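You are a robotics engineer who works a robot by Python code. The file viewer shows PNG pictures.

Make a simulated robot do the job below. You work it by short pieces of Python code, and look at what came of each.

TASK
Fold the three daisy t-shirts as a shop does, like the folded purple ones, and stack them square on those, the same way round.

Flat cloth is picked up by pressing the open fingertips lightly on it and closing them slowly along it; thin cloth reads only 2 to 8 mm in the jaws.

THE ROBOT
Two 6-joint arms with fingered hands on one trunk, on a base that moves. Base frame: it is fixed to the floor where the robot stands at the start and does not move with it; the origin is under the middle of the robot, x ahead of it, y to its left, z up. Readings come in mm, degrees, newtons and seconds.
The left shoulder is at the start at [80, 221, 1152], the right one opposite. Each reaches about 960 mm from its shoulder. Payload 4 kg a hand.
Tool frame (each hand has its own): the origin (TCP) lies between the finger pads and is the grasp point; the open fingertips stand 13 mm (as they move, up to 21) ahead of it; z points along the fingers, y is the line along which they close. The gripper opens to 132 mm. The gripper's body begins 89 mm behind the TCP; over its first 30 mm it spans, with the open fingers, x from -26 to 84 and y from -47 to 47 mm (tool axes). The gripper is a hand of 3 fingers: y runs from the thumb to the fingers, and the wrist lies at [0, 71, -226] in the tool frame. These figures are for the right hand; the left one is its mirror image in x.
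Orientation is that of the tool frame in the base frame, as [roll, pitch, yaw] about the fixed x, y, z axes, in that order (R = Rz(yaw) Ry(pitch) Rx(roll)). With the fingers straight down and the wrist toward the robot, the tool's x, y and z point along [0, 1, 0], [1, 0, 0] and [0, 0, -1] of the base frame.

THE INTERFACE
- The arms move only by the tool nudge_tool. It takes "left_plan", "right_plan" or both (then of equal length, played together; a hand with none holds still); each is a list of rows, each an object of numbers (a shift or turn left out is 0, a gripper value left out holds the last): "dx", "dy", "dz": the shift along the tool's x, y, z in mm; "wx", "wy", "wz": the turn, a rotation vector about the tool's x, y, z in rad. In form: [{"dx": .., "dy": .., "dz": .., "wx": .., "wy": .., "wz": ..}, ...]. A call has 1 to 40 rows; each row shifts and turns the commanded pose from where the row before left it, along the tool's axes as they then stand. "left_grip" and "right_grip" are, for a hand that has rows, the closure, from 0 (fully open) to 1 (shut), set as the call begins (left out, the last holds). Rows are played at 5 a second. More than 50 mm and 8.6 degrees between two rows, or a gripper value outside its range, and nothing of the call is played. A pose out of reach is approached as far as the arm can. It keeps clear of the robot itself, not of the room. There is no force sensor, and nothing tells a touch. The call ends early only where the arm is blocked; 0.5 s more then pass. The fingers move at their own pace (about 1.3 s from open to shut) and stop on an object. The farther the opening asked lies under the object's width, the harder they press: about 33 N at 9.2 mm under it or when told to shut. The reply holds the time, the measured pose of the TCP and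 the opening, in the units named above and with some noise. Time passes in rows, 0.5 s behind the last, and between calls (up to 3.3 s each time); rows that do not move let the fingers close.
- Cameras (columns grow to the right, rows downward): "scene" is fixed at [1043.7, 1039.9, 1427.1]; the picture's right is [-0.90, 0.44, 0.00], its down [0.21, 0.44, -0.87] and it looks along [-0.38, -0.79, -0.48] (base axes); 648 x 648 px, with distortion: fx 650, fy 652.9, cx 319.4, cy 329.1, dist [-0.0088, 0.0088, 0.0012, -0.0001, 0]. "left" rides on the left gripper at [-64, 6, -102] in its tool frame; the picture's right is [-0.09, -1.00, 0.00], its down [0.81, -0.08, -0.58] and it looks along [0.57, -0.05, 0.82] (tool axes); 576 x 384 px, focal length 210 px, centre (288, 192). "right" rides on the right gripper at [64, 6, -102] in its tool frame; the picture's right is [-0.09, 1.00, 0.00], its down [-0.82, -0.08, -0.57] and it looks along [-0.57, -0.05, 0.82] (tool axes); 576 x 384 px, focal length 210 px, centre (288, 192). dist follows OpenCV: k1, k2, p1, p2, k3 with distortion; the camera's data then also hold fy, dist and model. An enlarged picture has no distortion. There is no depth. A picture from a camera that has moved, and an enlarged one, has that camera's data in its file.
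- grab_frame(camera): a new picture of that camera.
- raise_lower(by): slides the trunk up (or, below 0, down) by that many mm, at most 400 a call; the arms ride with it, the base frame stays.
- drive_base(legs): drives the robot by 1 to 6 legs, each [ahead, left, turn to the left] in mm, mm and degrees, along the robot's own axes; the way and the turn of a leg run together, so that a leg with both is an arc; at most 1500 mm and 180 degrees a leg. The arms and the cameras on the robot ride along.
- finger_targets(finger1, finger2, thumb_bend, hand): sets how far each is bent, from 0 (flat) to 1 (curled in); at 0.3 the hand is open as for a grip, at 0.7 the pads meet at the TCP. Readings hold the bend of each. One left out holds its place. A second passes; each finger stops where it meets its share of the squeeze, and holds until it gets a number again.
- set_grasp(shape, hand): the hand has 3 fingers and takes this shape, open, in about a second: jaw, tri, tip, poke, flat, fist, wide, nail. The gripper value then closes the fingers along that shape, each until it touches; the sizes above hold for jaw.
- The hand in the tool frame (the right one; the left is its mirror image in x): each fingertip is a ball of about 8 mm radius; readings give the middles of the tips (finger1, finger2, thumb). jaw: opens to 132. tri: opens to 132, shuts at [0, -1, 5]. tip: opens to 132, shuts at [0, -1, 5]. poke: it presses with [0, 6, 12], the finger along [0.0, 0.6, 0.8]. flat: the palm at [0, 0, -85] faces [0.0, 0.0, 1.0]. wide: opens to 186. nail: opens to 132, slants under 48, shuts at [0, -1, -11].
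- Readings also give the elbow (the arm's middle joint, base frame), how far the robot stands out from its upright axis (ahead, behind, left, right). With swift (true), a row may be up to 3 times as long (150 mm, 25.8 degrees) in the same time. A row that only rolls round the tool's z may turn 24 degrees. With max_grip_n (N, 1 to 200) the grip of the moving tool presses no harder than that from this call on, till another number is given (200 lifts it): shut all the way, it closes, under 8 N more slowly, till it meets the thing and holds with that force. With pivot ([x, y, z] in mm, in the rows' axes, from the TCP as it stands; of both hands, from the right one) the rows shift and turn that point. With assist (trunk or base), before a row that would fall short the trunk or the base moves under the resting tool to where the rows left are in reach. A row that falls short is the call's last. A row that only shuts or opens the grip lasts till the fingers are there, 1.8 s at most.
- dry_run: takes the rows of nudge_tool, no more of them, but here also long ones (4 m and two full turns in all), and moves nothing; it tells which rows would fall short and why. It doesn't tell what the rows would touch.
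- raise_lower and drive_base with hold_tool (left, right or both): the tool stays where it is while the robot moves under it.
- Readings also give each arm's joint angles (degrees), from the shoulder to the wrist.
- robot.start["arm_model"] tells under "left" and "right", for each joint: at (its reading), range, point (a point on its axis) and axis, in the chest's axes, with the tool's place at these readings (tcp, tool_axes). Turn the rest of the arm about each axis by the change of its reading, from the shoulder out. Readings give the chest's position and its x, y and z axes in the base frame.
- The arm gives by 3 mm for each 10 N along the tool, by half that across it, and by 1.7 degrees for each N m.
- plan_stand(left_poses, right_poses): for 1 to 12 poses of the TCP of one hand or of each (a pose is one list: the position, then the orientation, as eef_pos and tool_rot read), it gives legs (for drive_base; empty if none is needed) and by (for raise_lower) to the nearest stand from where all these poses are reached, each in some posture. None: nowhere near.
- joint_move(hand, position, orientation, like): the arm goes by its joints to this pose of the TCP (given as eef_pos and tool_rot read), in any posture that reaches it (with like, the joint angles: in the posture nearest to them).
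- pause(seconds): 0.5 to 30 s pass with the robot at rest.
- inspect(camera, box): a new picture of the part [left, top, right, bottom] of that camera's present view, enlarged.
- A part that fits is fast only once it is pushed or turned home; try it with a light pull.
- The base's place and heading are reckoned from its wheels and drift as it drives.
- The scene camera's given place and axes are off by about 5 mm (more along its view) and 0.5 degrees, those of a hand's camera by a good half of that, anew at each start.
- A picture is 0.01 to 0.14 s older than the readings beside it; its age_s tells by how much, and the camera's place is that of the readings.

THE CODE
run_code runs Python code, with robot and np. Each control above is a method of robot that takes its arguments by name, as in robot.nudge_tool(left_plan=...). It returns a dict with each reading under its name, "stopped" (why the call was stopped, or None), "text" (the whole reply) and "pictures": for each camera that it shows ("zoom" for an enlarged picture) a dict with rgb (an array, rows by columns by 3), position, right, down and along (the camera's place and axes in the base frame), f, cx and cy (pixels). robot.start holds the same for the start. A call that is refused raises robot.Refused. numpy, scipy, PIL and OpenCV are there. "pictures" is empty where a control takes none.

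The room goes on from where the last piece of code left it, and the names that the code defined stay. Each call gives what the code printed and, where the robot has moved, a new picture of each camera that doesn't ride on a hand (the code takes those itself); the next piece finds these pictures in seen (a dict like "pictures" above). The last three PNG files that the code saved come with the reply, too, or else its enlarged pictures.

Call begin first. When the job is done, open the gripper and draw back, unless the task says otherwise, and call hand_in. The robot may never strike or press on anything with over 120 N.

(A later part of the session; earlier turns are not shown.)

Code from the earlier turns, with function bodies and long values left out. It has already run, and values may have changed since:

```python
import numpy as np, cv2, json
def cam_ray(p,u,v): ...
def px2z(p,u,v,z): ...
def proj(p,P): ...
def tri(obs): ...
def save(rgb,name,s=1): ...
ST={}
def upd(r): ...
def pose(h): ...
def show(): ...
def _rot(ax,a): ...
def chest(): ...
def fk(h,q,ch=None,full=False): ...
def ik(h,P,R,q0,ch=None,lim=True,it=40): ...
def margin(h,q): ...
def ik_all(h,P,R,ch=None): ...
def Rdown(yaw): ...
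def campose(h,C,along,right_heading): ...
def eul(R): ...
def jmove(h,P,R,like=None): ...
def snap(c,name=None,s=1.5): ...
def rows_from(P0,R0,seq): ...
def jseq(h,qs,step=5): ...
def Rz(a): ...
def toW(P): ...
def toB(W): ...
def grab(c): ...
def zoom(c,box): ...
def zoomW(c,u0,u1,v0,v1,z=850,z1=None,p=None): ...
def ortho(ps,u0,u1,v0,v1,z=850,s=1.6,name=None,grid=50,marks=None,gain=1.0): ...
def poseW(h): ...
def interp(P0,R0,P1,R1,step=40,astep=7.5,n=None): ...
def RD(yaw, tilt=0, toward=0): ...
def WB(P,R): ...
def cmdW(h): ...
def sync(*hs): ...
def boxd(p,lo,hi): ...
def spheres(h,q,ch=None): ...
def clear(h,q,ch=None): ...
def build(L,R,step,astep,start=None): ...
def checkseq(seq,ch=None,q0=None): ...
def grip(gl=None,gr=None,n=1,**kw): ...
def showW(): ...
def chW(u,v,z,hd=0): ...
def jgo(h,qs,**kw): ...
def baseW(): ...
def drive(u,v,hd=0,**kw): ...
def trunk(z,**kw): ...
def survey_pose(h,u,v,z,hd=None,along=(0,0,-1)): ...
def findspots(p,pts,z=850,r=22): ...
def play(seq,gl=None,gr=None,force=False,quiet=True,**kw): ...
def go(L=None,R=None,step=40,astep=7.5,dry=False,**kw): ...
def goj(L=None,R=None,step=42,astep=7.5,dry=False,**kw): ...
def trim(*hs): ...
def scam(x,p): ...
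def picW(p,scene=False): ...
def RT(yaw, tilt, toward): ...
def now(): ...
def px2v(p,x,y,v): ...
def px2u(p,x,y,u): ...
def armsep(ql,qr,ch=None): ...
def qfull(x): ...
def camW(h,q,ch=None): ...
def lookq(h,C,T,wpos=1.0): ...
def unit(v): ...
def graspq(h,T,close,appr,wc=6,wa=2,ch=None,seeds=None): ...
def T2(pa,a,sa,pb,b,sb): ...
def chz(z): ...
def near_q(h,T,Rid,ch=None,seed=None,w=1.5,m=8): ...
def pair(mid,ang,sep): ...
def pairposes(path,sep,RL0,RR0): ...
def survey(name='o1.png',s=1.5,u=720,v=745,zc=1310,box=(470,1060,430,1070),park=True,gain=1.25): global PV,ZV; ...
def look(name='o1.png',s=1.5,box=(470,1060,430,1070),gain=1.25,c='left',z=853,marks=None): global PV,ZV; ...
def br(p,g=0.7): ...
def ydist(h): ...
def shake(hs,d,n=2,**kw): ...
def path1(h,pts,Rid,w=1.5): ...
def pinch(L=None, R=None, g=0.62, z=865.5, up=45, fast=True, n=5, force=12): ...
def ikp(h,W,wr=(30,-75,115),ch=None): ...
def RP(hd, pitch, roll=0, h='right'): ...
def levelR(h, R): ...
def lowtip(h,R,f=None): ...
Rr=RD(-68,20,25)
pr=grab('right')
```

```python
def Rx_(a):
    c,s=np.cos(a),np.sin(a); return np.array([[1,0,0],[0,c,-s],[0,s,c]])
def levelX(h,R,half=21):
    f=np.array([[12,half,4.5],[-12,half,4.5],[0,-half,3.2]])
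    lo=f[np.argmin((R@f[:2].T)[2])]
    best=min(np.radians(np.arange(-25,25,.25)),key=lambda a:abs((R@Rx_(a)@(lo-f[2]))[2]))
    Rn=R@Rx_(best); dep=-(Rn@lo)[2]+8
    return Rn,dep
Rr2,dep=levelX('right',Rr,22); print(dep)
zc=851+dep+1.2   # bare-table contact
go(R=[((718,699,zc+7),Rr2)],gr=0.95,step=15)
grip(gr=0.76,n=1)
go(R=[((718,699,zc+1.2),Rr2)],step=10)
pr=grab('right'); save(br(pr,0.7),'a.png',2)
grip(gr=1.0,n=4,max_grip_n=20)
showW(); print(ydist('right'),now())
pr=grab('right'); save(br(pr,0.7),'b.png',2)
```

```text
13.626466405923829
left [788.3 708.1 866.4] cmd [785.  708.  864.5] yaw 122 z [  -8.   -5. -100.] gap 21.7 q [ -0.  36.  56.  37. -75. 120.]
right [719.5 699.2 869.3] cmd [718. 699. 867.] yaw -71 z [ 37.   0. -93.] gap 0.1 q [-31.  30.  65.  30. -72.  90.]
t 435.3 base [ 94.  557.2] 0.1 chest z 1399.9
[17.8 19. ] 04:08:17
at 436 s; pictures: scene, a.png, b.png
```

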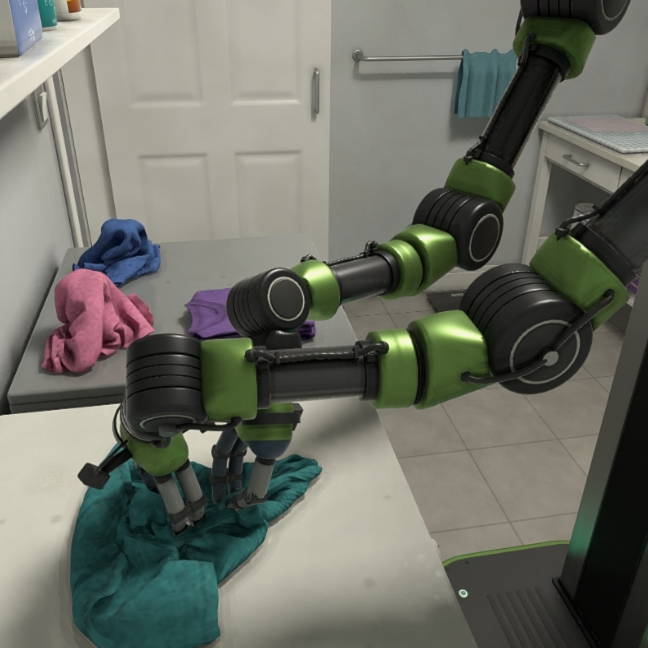

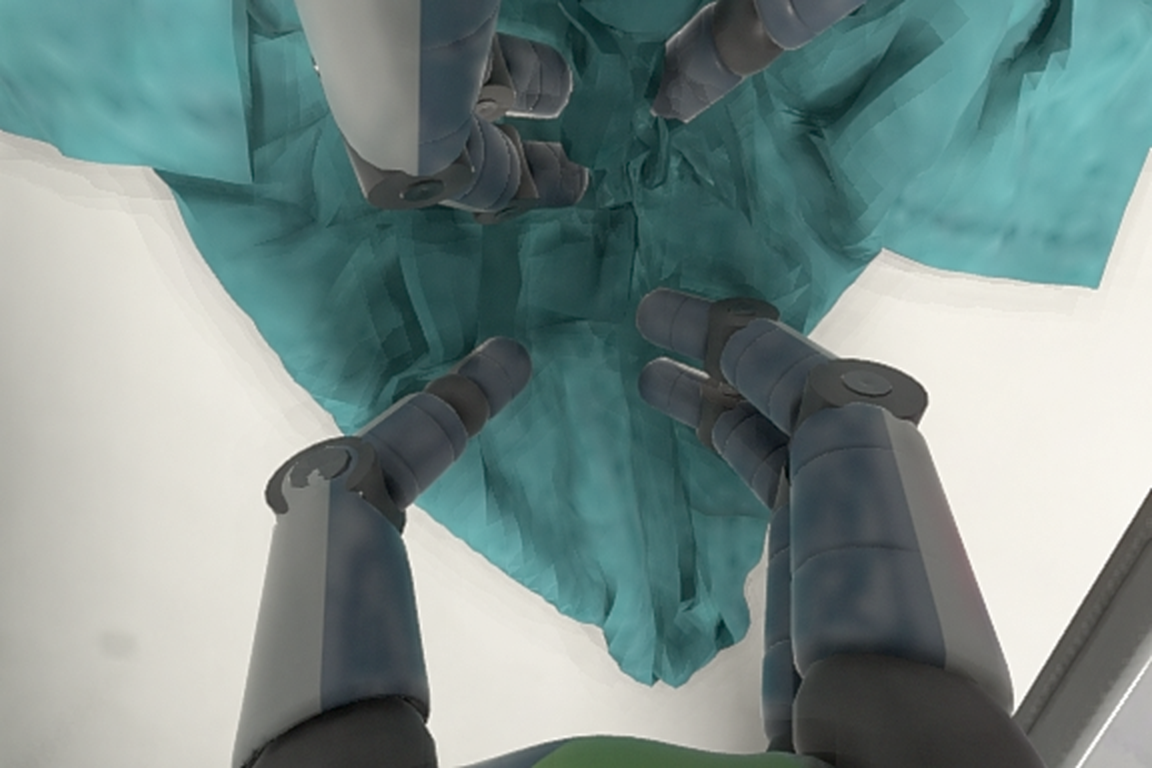

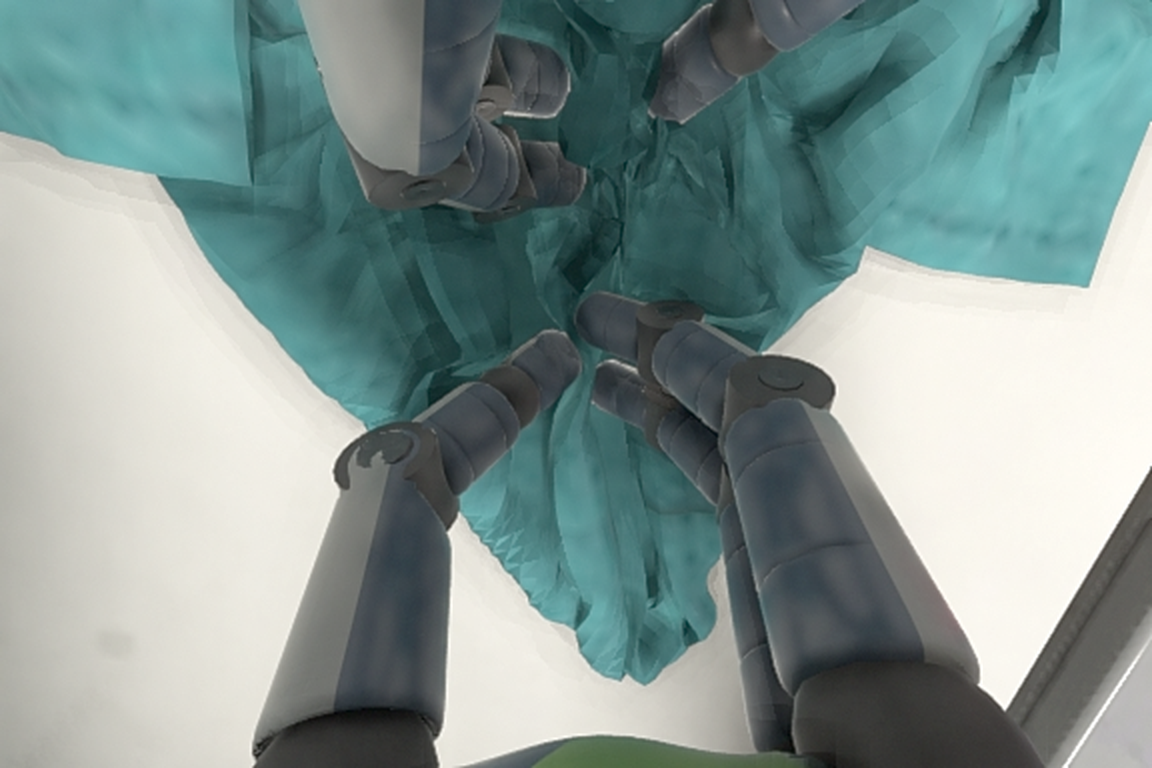

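```python
go(R=[((712,697,885),Rr2),((640,678,895),Rr2)],step=20)
showW(); print(ydist('right'),now())
pr=grab('right'); save(br(pr,0.7),'a.png',2)
pl=grab('left'); save(br(pl,0.7),'b.png',2)
```

```text
dev right [ 6.9  1.  -0.1]
left [782.3 705.3 867.8] cmd [785.  708.  864.5] yaw 123 z [-10.  -5. -99.] gap 23.1 q [ -0.  36.  57.  36. -76. 122.]
right [646.9 679.  894.9] cmd [640. 678. 895.] yaw -71 z [ 38.   1. -93.] gap 0.1 q [-34.  18.  88.  28. -80.  98.]
t 437.5 base [ 94.1 557.2] 0.1 chest z 1399.6
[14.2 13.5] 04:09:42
at 438 s; pictures: scene, a.png, b.png
```

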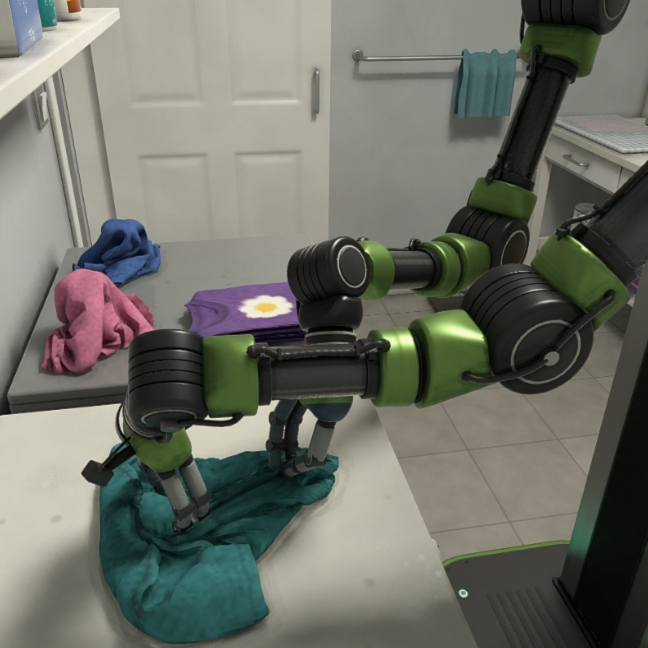

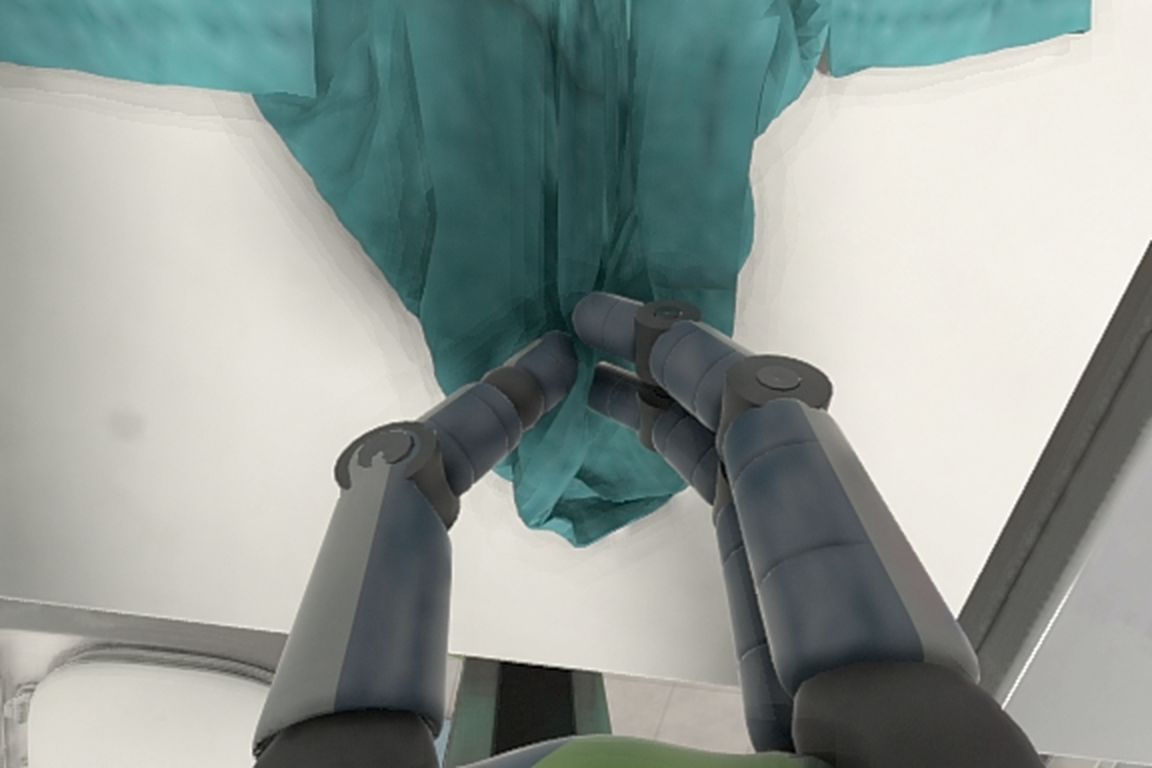

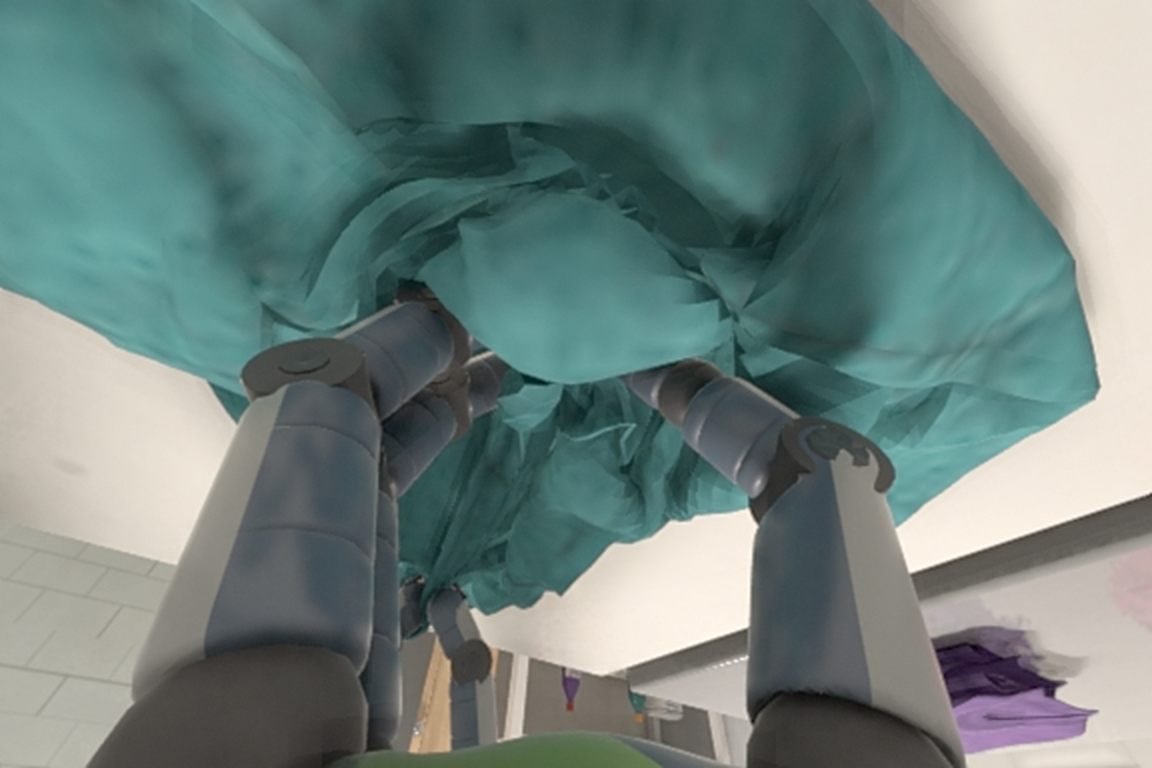

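```python
RL=cmdW('left')[1]
go(R=[((648,680,874),Rr2)],step=15)
go(L=[((783,706,875),RL)],step=10,gl=0.68)
grip(gl=1.0,n=4,max_grip_n=20)
print(ydist('left'))
go(L=[((785,706,915),RL)],step=20)
showW(); print(ydist('left'),ydist('right'),now())
pr=grab('right'); save(br(pr,0.7),'a.png',2)
pl=grab('left'); save(br(pl,0.7),'b.png',2)
z=zoomW('scene',580,900,560,860,850,960); save(br(z,0.7),'c.png',1.3)
```

```text
[16.3 15.6]
left [788.8 706.1 913.7] cmd [785. 706. 915.] yaw 122 z [  -8.   -5. -100.] gap 9.5 q [ -0.  36.  64.  36. -82. 125.]
right [649.5 680.3 874.4] cmd [648. 680. 874.] yaw -71 z [ 36.   1. -93.] gap 0.1 q [-33.  18.  85.  29. -78.  96.]
t 442.5 base [ 94.  557.2] 0.1 chest z 1400.7
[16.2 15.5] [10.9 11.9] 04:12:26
at 443 s; pictures: scene, a.png, b.png, c.png
```

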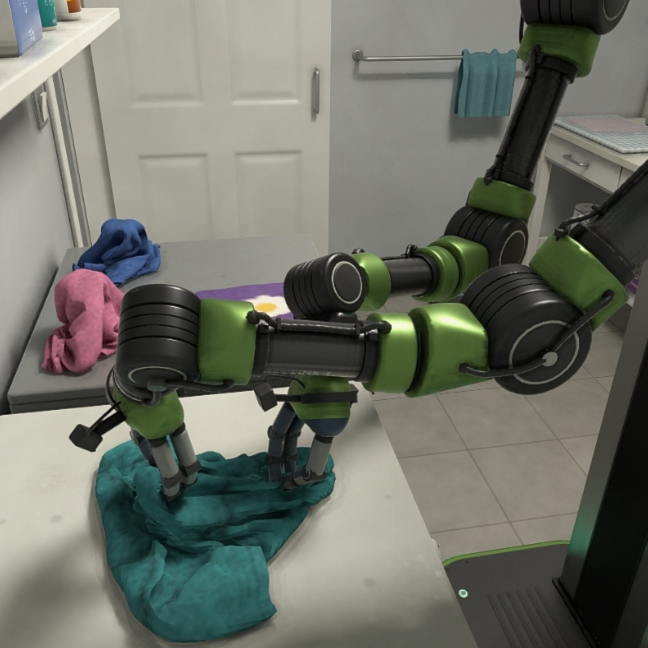

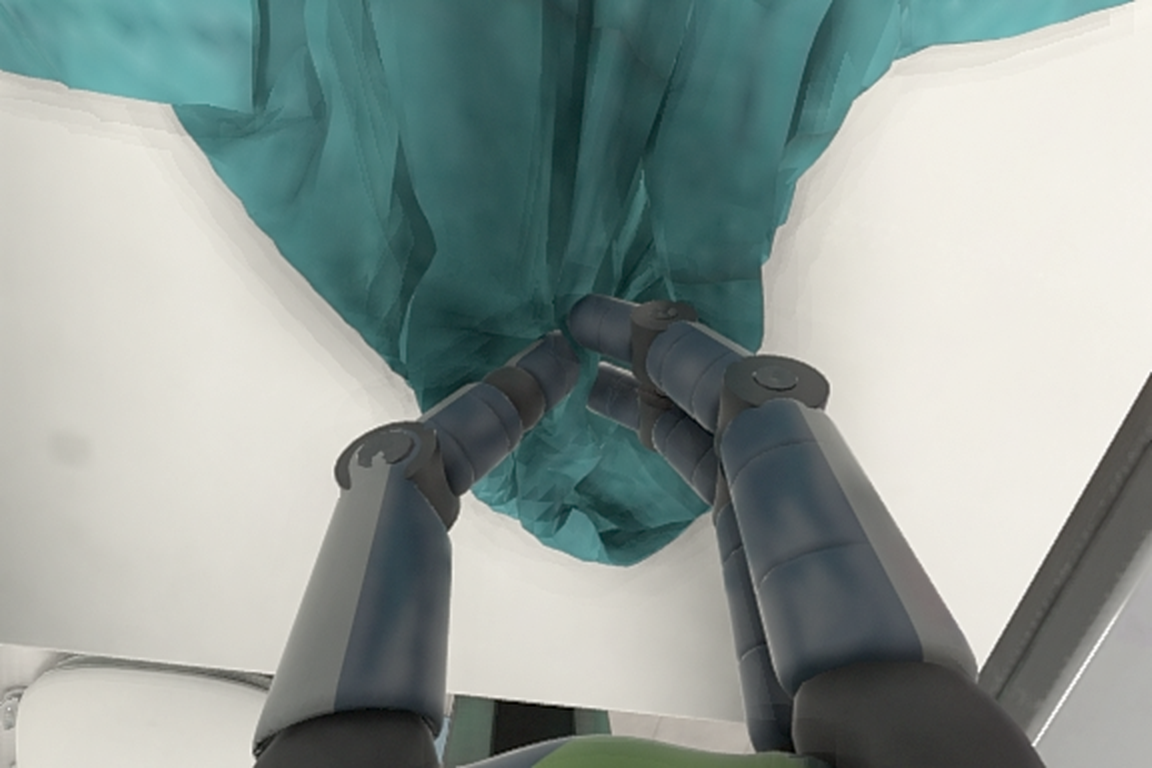

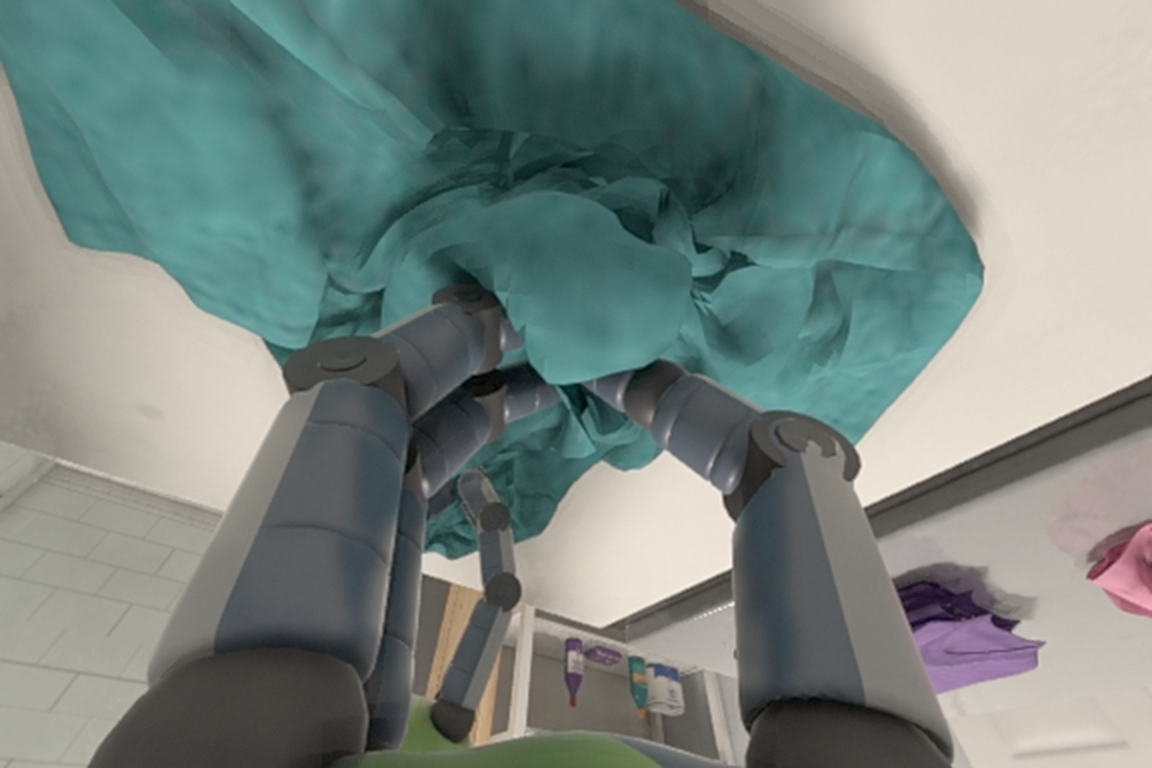

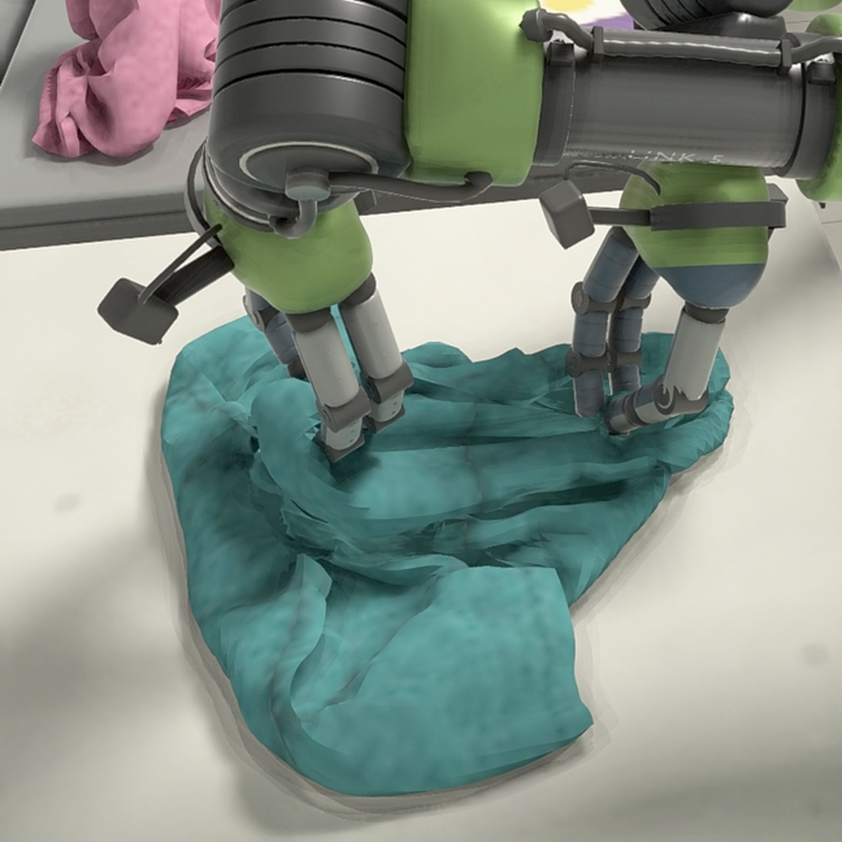

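```python
go(L=[((830,716,925),RL)],R=[((622,672,915),Rr2)],step=15)
showW(); print(ydist('left'),ydist('right'),now())
pr=grab('right'); save(br(pr,0.7),'a.png',2)
pl=grab('left'); save(br(pl,0.7),'b.png',2)
z=zoomW('scene',580,900,560,860,850,960); save(br(z,0.7),'c.png',1.3)
```

```text
dev right [ 5.7 -0.1  0.3]
left [828.  715.6 921.3] cmd [830. 716. 925.] yaw 122 z [-10.  -5. -99.] gap 7.7 q [  0.  45.  49.  37. -78. 121.]
right [627.7 671.9 915.3] cmd [622. 672. 915.] yaw -71 z [ 37.   1. -93.] gap 0.1 q [-34.  15.  96.  28. -84. 100.]
t 444.0 base [ 94.  557.2] 0.1 chest z 1400.6
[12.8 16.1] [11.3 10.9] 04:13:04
at 444 s; pictures: scene, a.png, b.png, c.png
```

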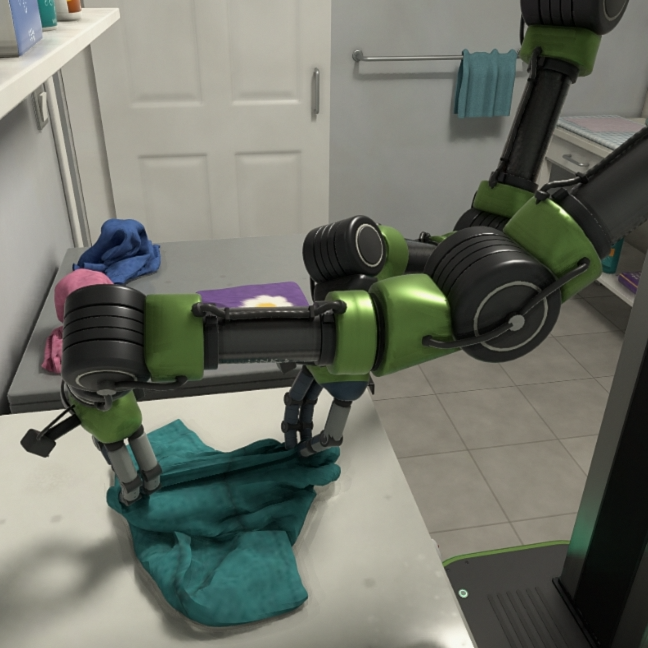

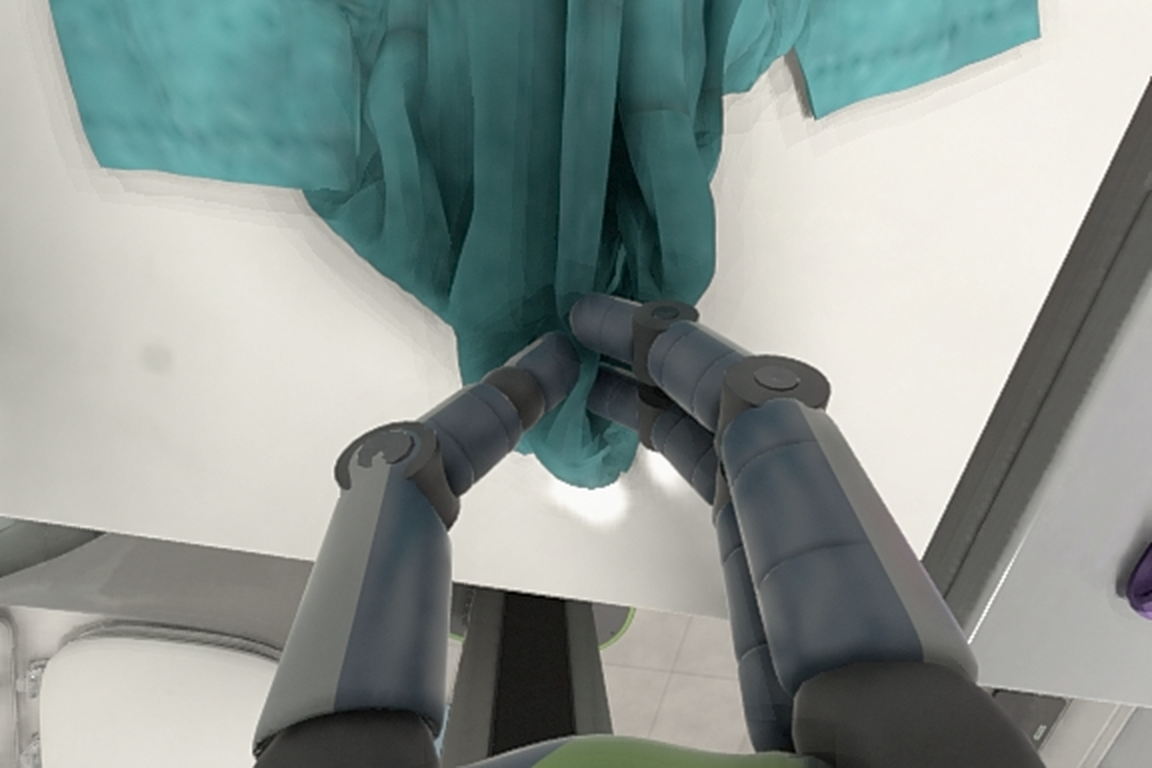

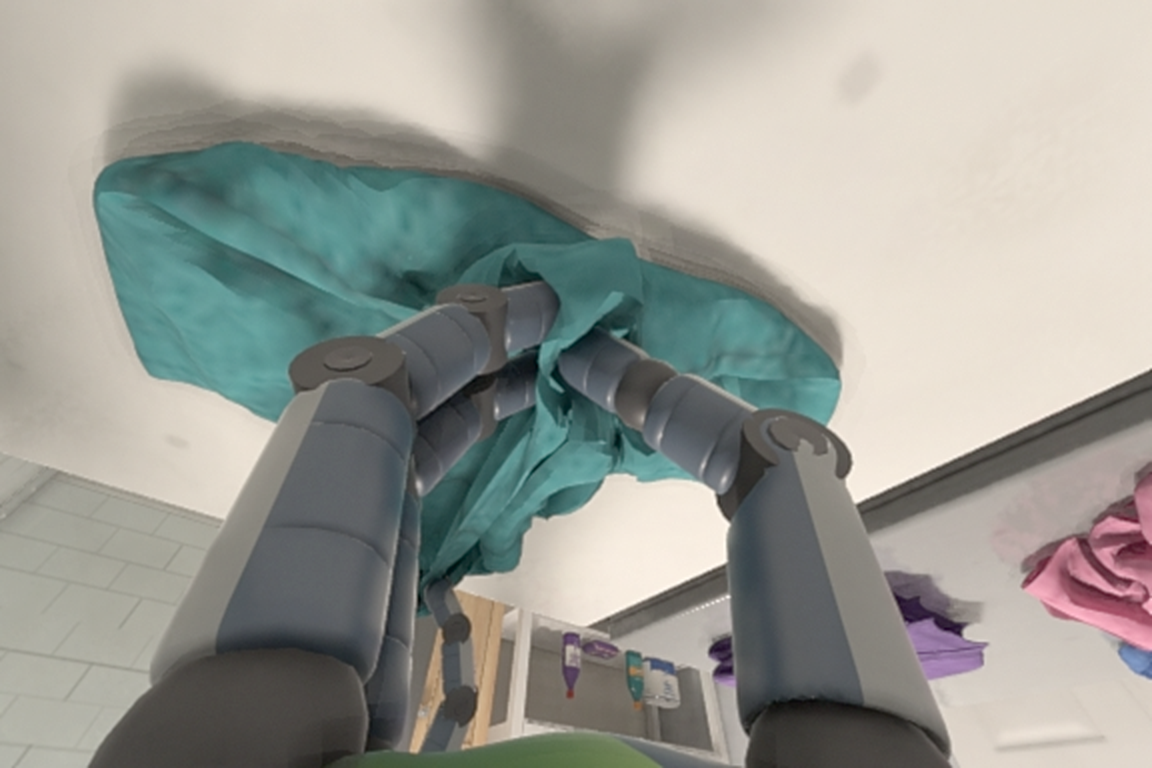

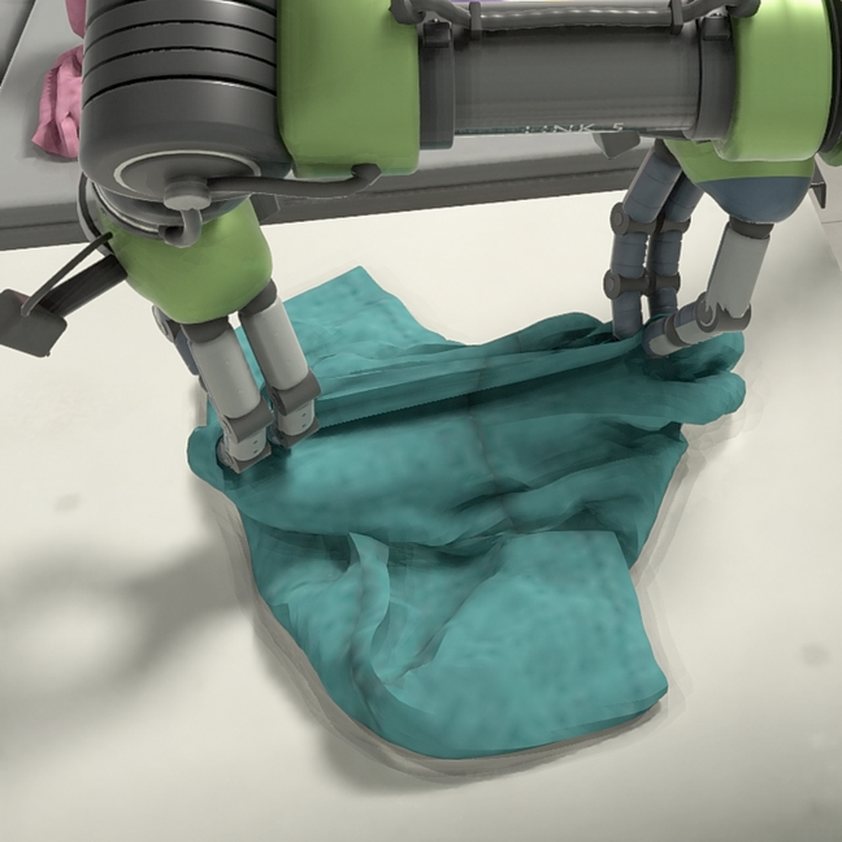

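```python
go(L=[((830,716,905),RL)],R=[((648,680,1000),Rr2)],step=18)
showW(); print(ydist('left'),ydist('right'),now())
pr=grab('right'); save(br(pr,0.7),'a.png',2)
z=zoomW('scene',580,900,560,860,850,1020); save(br(z,0.7),'c.png',1.3)
```

```text
dev right [ 4.3 -1.3 -3.3]
left [830.7 714.9 906.3] cmd [830. 716. 905.] yaw 122 z [ -9.  -6. -99.] gap 7.9 q [  0.  46.  46.  38. -76. 119.]
right [652.3 678.7 996.7] cmd [ 648.  680. 1000.] yaw -71 z [ 36.   0. -93.] gap 0.1 q [-33.  24.  98.  28. -94. 105.]
t 445.7 base [ 94.  557.2] 0.1 chest z 1401.2
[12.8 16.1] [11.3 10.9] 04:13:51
at 447 s; pictures: scene, a.png, c.png
```

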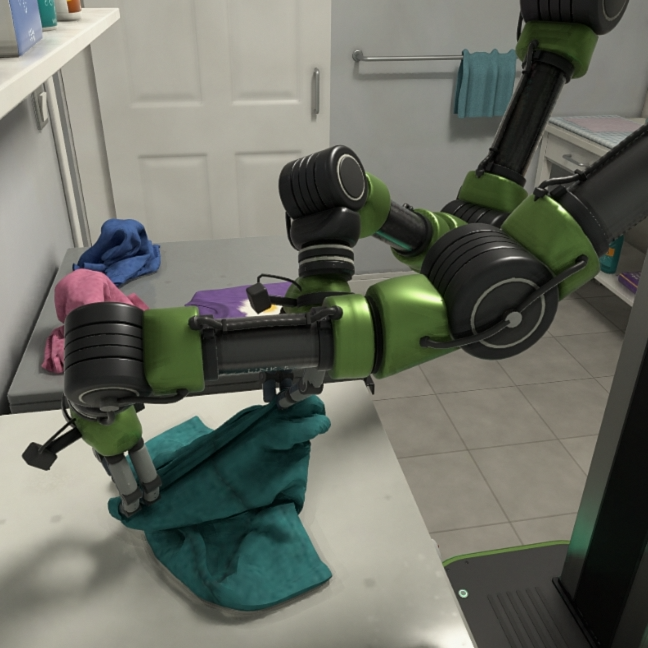

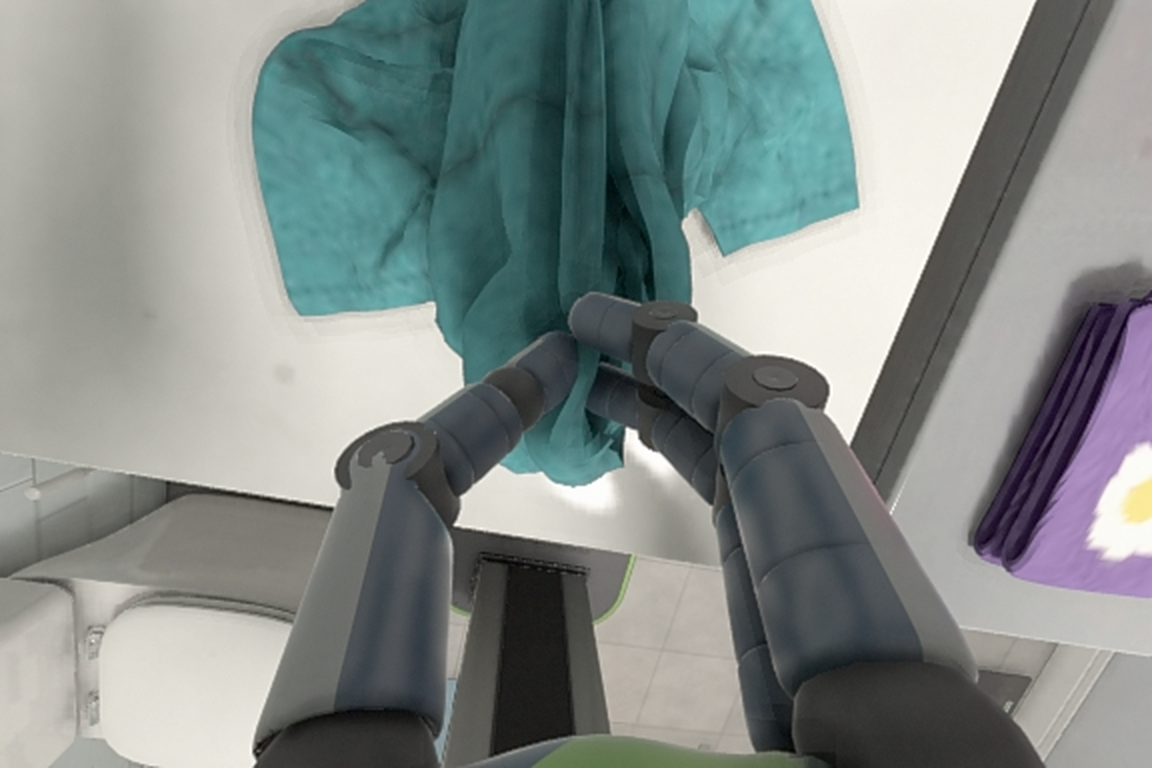

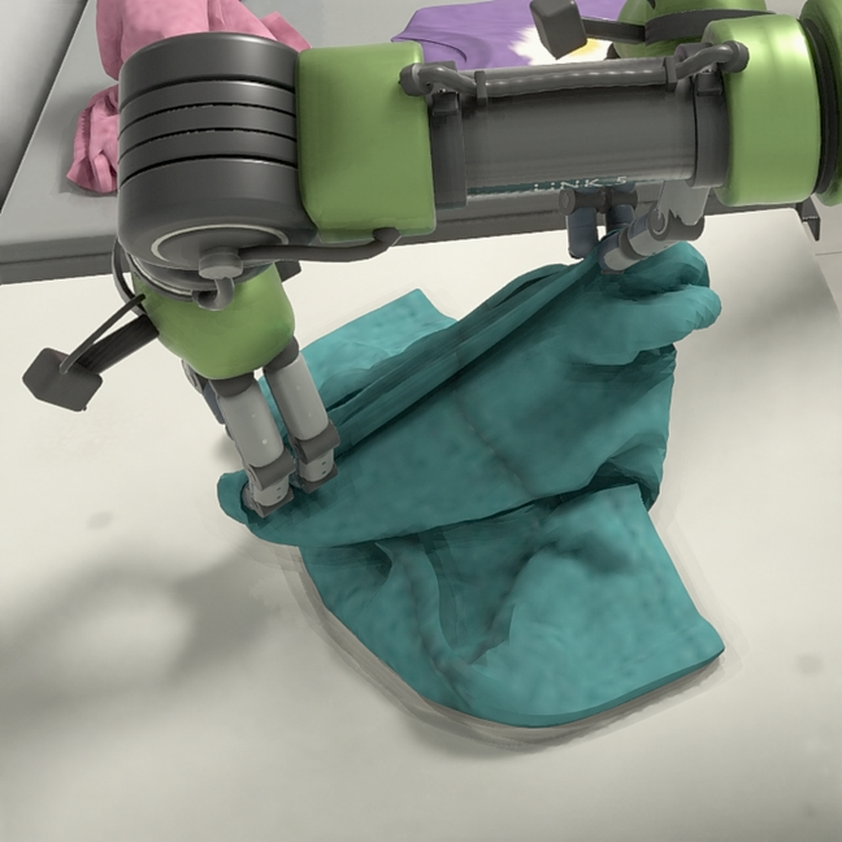

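```python
go(L=[((815,750,915),RL),((795,795,897),RL)],R=[((650,715,950),Rr2),((650,775,897),Rr2)],step=20)
showW(); print(ydist('left'),ydist('right'),now())
pr=grab('right'); save(br(pr,0.7),'a.png',2)
pl=grab('left'); save(br(pl,0.7),'b.png',2)
z=zoomW('scene',580,900,560,860,850,960); save(br(z,0.7),'c.png',1.3)
```

```text
left [797.1 795.5 896.7] cmd [795. 795. 897.] yaw 122 z [  -8.   -5. -100.] gap 5.6 q [  8.  39.  56.  38. -83. 115.]
right [652.2 774.8 898. ] cmd [650. 775. 897.] yaw -71 z [ 36.   0. -93.] gap 0.1 q [-41.  28.  73.  25. -73. 103.]
t 449.3 base [ 94.  557.2] 0.1 chest z 1400.6
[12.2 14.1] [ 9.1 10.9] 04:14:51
at 449 s; pictures: scene, a.png, b.png, c.png
```

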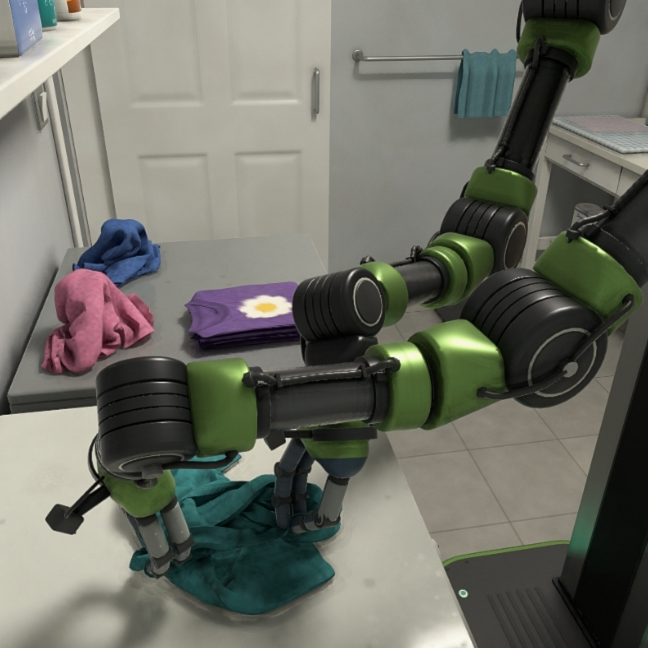

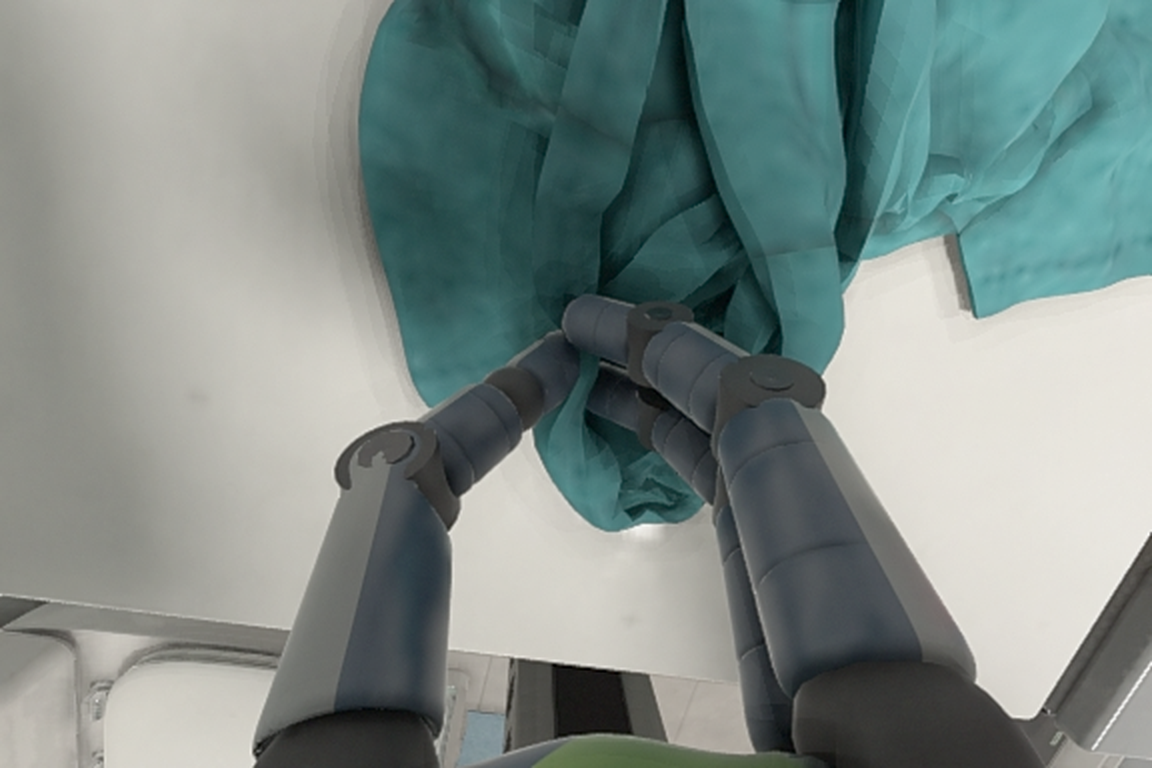

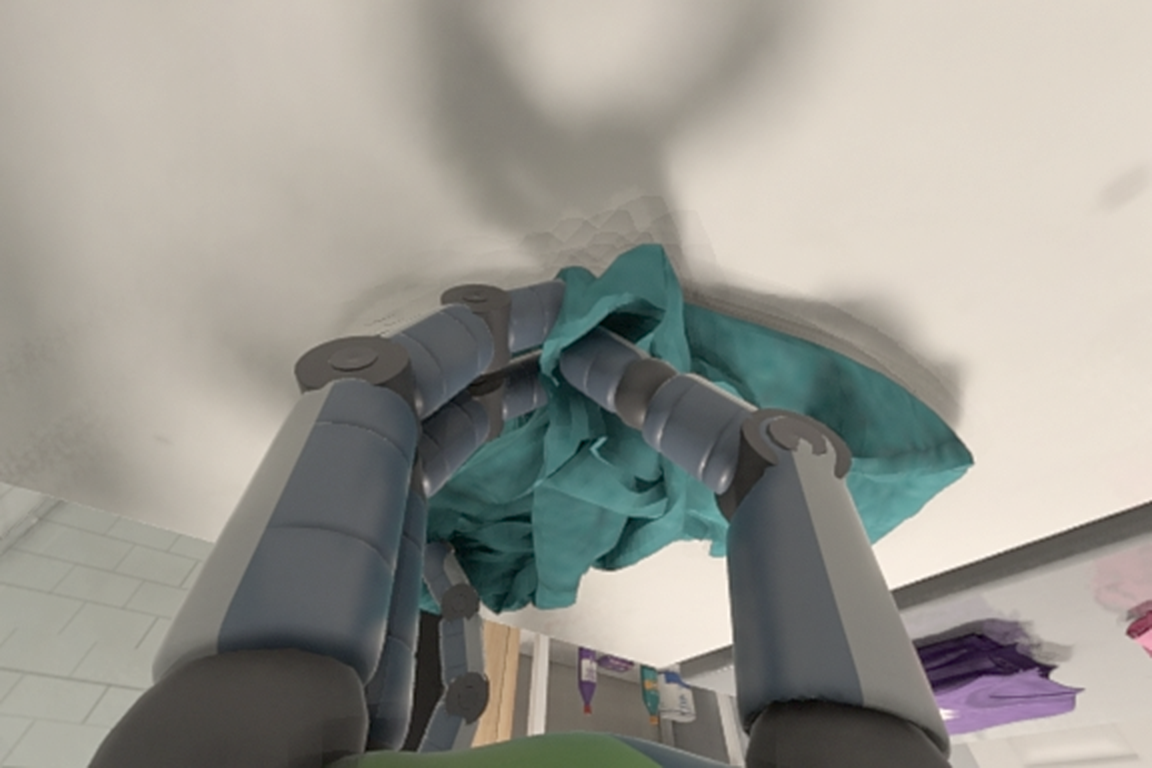

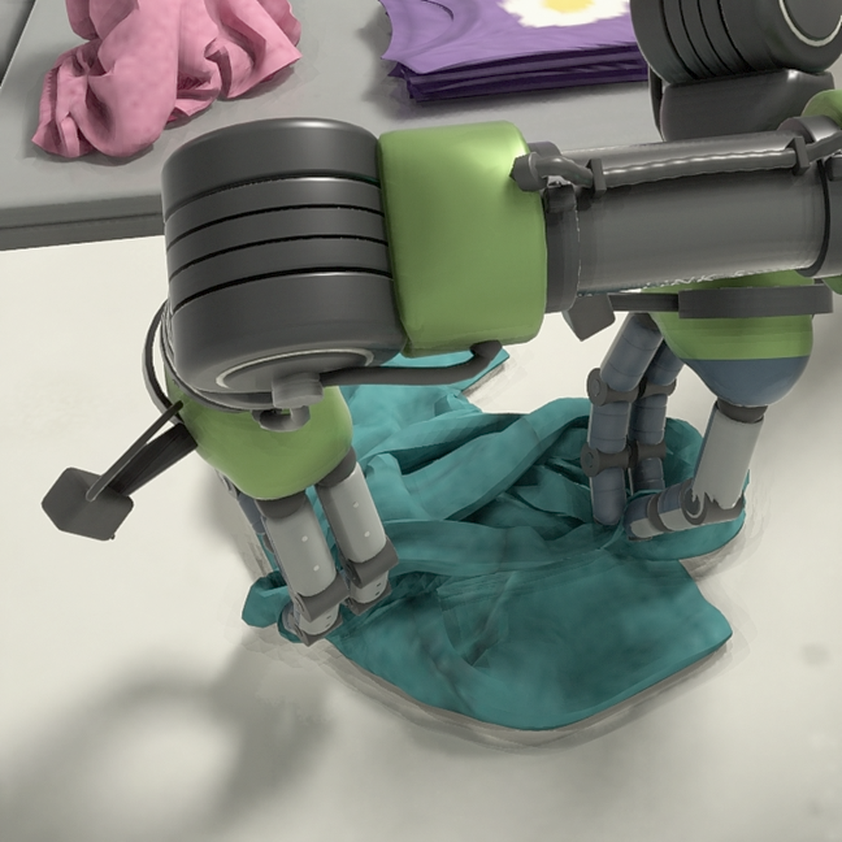

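```python
go(R=[((650,778,884),Rr2)],step=15)
grip(gr=0.62,n=2)
go(R=[((650,770,950),Rr2)],step=25)
go(R=[((640,700,985),RD(-80,25,20))],gr=0.1)
showW(); print(now())
pr=grab('right'); save(br(pr,0.7),'a.png',2)
z=zoomW('right',580,850,620,880,855,880,pr); save(br(z,0.6),'b.png',1.3)
ortho([z],580,860,610,890,z=870,s=3.4,name='o1.png',grid=25,gain=1.5)
```

```text
left [798.  794.9 897.5] cmd [795. 795. 897.] yaw 122 z [  -9.   -5. -100.] gap 5.7 q [  8.  39.  56.  38. -83. 115.]
right [640.6 698.5 984.5] cmd [640. 700. 985.] yaw -79 z [ 40.  15. -91.] gap 120.2 q [-34.  17. 102.  32. -79. 110.]
t 453.5 base [ 94.  557.2] 0.1 chest z 1400.6
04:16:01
at 454 s; pictures: scene, a.png, b.png, o1.png
```

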